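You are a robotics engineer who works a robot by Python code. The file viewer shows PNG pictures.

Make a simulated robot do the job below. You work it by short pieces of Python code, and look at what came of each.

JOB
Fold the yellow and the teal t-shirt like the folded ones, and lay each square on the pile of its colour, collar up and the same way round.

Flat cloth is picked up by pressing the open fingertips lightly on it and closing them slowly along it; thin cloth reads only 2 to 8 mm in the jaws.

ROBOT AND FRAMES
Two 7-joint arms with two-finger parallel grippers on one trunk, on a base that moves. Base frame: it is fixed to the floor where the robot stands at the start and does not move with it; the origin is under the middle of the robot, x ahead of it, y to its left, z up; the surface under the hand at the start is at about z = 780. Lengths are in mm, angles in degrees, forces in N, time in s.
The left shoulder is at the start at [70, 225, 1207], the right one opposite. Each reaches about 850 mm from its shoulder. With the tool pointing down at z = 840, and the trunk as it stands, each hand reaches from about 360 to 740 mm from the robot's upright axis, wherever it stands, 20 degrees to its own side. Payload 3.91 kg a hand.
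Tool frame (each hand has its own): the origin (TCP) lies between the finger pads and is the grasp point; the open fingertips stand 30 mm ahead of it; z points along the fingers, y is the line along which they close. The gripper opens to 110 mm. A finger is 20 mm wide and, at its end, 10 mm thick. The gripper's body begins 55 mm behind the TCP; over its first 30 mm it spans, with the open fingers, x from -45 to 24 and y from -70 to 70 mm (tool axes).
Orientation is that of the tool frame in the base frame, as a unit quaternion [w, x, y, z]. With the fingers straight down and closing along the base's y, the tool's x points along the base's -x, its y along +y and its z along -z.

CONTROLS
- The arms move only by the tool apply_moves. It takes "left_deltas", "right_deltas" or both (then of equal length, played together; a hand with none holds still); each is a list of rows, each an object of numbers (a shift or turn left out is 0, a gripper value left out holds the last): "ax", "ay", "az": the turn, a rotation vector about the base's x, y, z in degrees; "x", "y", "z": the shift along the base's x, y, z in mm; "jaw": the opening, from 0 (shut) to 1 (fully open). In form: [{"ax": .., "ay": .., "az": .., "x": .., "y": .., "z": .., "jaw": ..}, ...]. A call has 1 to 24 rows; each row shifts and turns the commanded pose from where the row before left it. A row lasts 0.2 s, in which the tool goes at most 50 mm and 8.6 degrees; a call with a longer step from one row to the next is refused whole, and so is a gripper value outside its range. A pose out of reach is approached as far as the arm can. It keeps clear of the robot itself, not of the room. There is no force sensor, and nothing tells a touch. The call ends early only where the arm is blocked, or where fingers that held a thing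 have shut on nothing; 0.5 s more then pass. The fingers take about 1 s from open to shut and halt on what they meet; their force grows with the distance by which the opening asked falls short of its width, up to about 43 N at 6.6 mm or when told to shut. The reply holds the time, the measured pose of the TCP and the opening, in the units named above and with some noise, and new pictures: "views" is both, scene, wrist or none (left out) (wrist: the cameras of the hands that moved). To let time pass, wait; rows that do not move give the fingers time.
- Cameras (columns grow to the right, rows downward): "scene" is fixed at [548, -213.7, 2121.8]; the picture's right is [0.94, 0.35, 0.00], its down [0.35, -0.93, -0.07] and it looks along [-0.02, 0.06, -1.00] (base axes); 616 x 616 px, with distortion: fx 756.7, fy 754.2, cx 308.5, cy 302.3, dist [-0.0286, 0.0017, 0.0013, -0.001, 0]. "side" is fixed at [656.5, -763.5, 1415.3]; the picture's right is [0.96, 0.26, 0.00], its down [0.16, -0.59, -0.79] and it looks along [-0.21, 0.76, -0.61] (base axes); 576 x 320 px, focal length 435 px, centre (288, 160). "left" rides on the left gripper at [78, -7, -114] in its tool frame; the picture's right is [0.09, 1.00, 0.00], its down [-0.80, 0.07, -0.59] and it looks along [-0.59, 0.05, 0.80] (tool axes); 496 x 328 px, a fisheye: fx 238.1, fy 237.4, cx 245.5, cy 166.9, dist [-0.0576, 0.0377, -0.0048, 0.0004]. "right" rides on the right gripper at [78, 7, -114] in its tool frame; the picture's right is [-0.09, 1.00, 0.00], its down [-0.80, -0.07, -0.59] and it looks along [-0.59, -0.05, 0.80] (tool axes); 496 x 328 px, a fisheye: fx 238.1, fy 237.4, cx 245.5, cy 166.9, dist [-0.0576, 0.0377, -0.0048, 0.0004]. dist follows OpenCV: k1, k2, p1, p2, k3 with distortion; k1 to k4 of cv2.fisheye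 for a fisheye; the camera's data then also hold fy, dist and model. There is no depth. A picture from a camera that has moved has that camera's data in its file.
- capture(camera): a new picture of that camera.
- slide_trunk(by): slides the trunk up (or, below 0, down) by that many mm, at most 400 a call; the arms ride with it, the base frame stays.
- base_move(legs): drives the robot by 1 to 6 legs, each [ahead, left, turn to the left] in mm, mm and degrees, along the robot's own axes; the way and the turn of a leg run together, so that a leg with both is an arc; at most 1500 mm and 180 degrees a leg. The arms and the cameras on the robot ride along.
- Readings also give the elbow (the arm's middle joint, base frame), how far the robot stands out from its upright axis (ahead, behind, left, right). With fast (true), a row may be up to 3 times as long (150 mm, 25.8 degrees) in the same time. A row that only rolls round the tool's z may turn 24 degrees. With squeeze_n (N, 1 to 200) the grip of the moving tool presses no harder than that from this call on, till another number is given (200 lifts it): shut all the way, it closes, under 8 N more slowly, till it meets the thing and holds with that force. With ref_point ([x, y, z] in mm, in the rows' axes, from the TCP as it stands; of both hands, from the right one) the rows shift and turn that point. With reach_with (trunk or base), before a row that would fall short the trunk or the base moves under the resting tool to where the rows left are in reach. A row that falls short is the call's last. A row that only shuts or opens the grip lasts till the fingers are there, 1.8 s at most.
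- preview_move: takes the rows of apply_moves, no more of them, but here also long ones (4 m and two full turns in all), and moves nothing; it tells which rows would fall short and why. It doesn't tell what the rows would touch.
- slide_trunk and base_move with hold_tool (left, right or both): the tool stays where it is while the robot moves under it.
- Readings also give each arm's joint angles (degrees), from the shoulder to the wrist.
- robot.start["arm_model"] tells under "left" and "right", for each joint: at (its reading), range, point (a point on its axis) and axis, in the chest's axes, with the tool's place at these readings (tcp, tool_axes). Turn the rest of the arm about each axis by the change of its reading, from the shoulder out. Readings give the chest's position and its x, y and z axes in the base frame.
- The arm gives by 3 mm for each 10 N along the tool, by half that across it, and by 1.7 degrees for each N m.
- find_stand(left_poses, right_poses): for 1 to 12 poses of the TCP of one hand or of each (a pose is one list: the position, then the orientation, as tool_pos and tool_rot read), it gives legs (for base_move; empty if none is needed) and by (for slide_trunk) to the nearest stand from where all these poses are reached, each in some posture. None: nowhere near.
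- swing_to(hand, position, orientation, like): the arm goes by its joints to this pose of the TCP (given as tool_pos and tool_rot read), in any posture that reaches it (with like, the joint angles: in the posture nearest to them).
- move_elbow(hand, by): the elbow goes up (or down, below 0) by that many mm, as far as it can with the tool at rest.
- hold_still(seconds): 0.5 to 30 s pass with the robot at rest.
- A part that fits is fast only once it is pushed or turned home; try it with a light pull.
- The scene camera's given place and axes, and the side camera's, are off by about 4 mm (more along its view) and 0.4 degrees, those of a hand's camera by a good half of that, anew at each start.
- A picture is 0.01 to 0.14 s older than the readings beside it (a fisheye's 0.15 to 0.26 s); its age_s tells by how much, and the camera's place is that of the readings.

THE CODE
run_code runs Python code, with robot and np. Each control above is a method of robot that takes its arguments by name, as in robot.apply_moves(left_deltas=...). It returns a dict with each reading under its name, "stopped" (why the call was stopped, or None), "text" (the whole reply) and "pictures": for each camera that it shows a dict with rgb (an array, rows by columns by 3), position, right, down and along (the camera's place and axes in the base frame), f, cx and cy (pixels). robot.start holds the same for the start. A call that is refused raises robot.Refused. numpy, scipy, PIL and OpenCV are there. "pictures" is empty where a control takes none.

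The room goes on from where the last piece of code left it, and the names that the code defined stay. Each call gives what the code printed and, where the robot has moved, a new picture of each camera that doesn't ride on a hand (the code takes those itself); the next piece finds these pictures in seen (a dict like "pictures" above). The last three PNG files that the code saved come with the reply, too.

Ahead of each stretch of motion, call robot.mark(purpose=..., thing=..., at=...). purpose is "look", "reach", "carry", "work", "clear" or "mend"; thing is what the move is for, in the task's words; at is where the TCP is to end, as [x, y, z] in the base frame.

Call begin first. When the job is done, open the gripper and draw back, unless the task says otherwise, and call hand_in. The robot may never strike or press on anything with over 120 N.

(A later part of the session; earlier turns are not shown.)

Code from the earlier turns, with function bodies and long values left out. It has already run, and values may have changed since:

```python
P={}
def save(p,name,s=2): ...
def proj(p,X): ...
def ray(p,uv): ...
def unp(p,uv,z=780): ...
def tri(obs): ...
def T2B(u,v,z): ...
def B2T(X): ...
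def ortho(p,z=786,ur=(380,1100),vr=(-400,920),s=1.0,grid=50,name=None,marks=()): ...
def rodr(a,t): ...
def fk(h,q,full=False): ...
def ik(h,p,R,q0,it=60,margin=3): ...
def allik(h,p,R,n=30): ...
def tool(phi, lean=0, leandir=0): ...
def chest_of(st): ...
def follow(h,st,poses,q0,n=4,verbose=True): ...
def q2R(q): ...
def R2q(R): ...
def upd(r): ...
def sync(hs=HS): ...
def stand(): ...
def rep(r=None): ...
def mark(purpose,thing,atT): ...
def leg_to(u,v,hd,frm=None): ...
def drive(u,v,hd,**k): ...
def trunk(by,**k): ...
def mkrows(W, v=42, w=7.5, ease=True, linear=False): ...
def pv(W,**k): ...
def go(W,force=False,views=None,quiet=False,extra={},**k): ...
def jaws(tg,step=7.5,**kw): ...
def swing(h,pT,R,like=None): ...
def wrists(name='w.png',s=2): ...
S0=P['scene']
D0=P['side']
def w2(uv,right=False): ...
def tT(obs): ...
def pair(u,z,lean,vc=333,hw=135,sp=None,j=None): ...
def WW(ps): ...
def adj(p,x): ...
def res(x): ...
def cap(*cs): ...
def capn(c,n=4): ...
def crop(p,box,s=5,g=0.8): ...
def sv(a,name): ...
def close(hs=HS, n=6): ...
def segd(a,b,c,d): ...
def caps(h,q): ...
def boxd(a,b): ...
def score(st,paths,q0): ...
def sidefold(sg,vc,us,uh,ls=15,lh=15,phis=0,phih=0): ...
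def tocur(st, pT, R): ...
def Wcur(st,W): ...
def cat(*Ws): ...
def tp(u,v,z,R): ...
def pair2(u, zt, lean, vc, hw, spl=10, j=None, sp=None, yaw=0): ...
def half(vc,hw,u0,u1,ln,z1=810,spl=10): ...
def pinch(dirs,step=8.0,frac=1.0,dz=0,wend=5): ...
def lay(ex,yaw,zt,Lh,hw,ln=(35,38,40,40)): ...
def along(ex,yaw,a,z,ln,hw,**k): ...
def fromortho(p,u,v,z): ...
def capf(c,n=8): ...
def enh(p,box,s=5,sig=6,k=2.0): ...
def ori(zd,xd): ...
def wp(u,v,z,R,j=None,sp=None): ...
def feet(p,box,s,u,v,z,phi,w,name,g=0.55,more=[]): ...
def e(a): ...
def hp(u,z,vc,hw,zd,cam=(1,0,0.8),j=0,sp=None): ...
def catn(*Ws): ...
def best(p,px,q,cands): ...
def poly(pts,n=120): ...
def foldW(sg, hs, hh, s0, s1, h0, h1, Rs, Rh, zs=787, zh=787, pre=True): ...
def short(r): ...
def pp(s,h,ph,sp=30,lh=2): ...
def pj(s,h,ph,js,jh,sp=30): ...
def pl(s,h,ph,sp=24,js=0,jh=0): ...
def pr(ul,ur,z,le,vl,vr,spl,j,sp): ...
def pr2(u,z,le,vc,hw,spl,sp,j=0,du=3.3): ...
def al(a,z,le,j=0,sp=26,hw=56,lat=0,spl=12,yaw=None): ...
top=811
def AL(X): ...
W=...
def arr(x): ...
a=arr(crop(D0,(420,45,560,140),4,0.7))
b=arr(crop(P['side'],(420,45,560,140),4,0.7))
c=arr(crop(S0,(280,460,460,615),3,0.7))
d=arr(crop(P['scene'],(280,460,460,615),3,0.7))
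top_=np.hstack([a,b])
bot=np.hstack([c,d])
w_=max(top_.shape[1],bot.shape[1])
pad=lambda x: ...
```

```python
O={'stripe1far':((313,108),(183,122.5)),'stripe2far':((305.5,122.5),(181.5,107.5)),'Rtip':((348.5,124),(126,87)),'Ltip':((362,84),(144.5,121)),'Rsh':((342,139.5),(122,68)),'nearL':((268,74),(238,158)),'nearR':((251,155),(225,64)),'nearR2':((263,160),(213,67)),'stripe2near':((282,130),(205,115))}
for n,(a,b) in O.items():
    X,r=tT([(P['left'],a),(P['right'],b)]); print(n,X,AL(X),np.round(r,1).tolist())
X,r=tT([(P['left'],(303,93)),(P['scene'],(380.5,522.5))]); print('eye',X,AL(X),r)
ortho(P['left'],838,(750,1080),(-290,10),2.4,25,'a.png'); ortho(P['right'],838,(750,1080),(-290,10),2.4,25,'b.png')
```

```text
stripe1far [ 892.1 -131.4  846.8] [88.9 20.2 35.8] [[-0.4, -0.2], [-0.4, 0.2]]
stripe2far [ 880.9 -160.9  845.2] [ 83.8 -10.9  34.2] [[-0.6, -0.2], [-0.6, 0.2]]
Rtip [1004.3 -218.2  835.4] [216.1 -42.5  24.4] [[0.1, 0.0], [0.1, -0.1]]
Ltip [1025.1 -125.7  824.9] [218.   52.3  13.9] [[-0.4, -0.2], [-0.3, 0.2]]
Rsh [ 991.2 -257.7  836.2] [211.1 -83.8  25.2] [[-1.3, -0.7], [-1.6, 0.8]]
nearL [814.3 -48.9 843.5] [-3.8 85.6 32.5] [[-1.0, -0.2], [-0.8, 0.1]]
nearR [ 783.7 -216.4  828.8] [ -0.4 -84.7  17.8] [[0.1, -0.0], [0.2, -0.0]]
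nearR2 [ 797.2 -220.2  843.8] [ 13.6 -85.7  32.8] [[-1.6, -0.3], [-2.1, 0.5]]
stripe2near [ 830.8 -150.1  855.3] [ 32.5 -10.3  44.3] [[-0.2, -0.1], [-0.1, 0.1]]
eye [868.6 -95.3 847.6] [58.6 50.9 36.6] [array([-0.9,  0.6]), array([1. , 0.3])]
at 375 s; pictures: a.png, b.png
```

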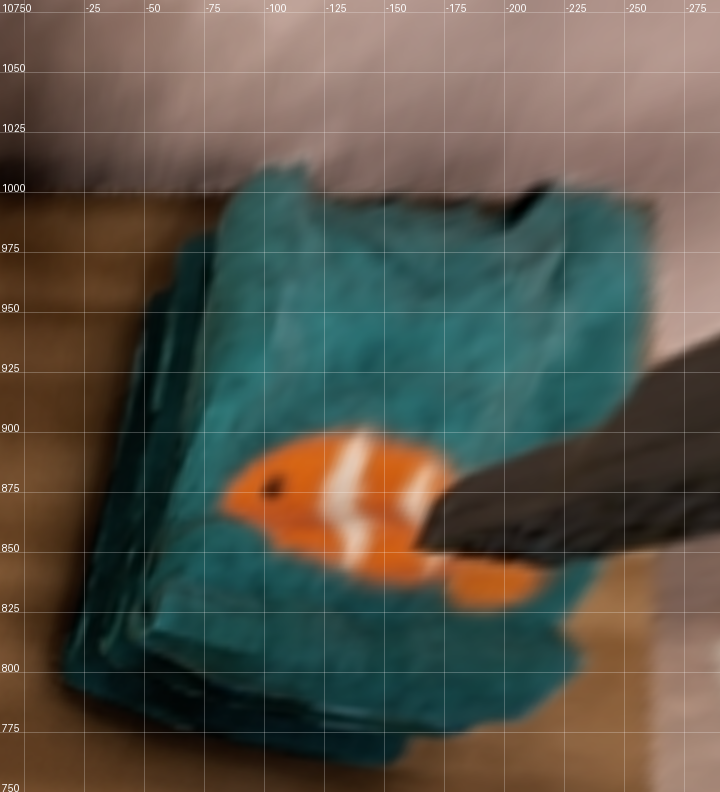

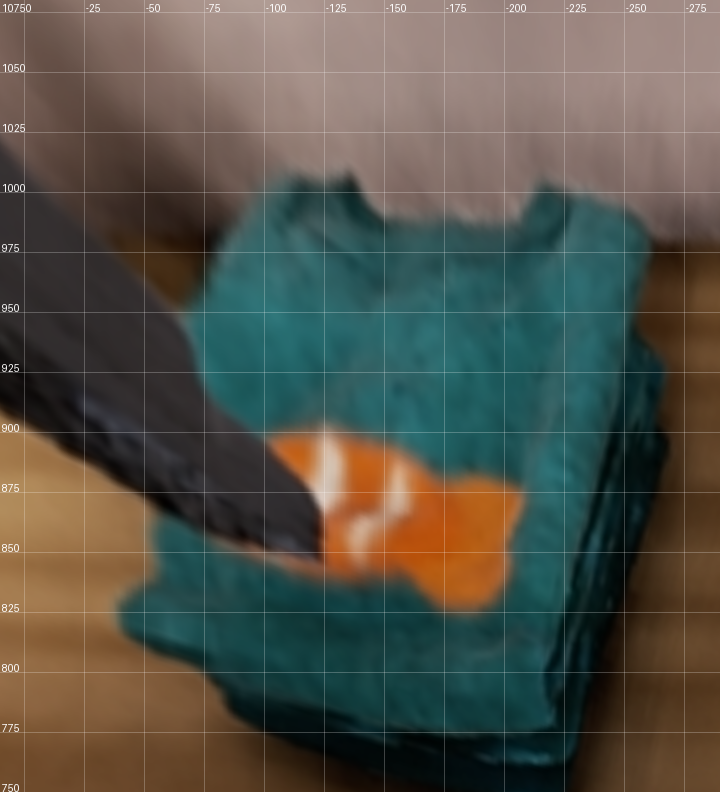

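```python
S_before=P['scene']
W=WW([al(-130,top+215,14,j=110,sp=18,lat=3,hw=150)])
print(pv(W))
mark('clear','both piles',(675,-105,1055))
go(W)
robot.hold_still(seconds=2)
for c_ in ['scene','side','left','right']: P[c_]=capf(c_,4) or P[c_]
a=arr(crop(S_before,(280,460,460,615),3,0.7)); b=arr(crop(P['scene'],(280,460,460,615),3,0.7))
sv(np.hstack([a,b]),'a.png')
sv(np.hstack([arr(S0['rgb']),arr(P['scene']['rgb']).astype(np.uint8)]),'b.png')
sv(np.vstack([arr(D0['rgb']),arr(P['side']['rgb']).astype(np.uint8)]),'c.png')
```

```text
(5, 'every row is in reach')
5 rows
left at [ 697.9   50.7 1056.1] err [-0.5  0.9  1.6] w 110.0 q [ 121   60 -101  134  -75   12   75]
right at [ 635.7 -255.3 1055.1] err [-0.4  1.   0.6] w 109.6 q [ 122   59 -101  134  -75   12   77]
stand (np.float64(274.4), np.float64(-29.7), np.float64(-11.3), -0.3) t 376.9
at 379 s; pictures: scene, side, a.png, b.png, c.png
```

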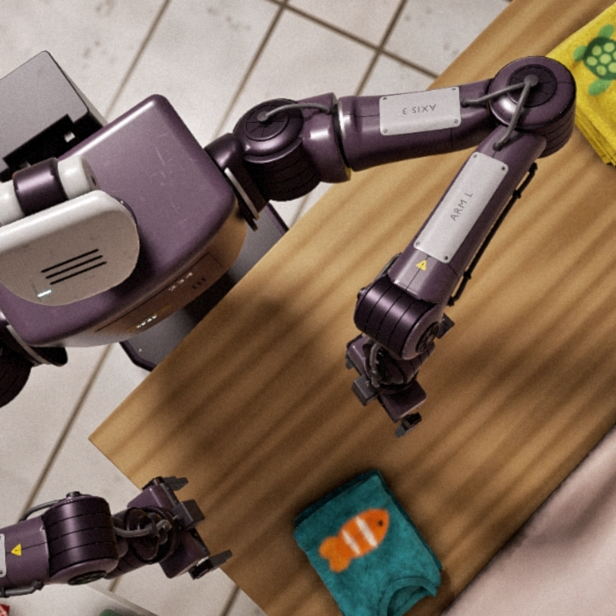

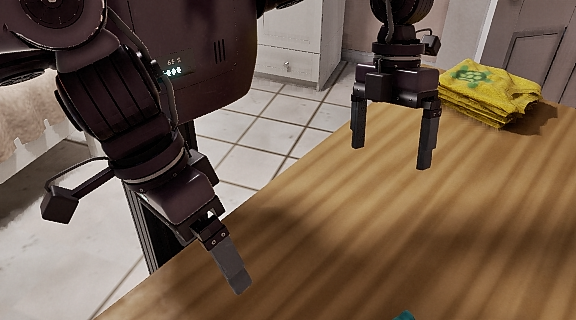

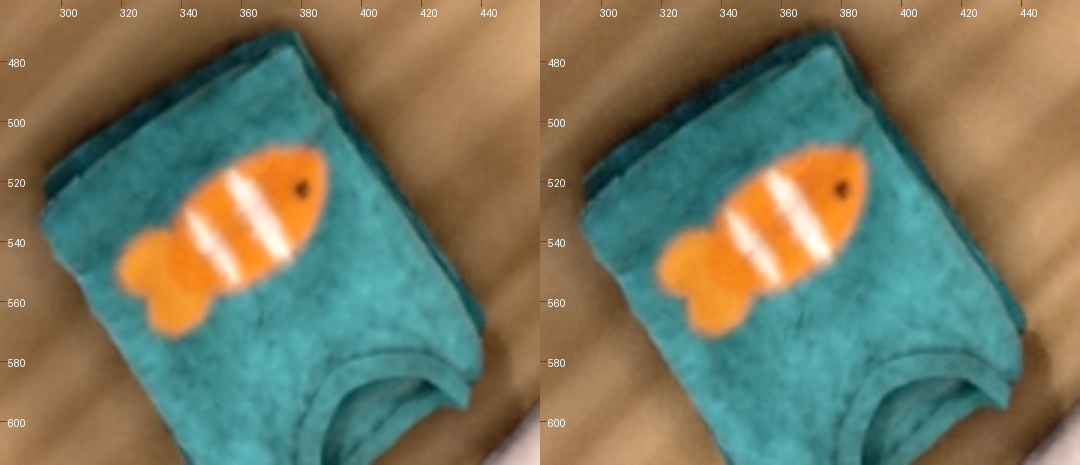

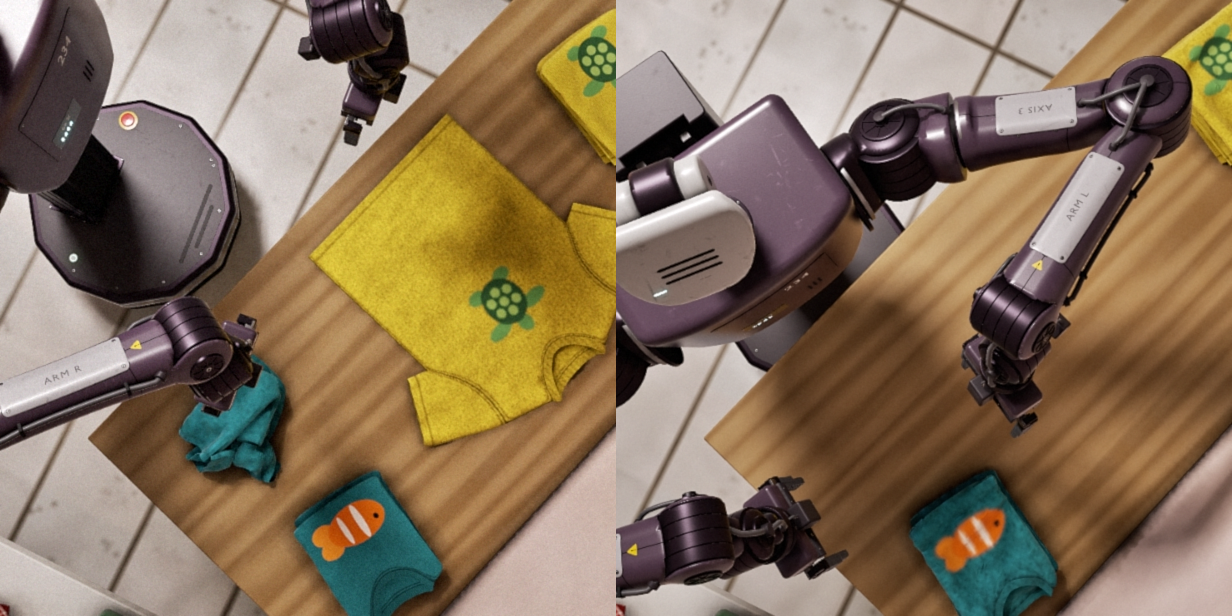

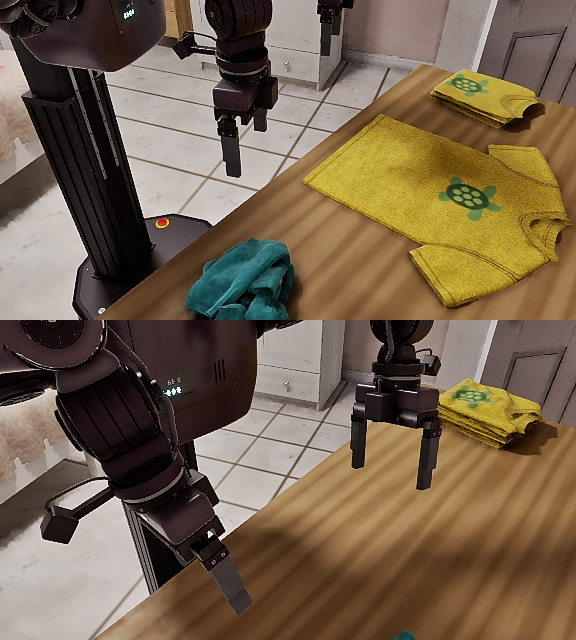

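Request:
hand_in()

```text
Handed in.
```

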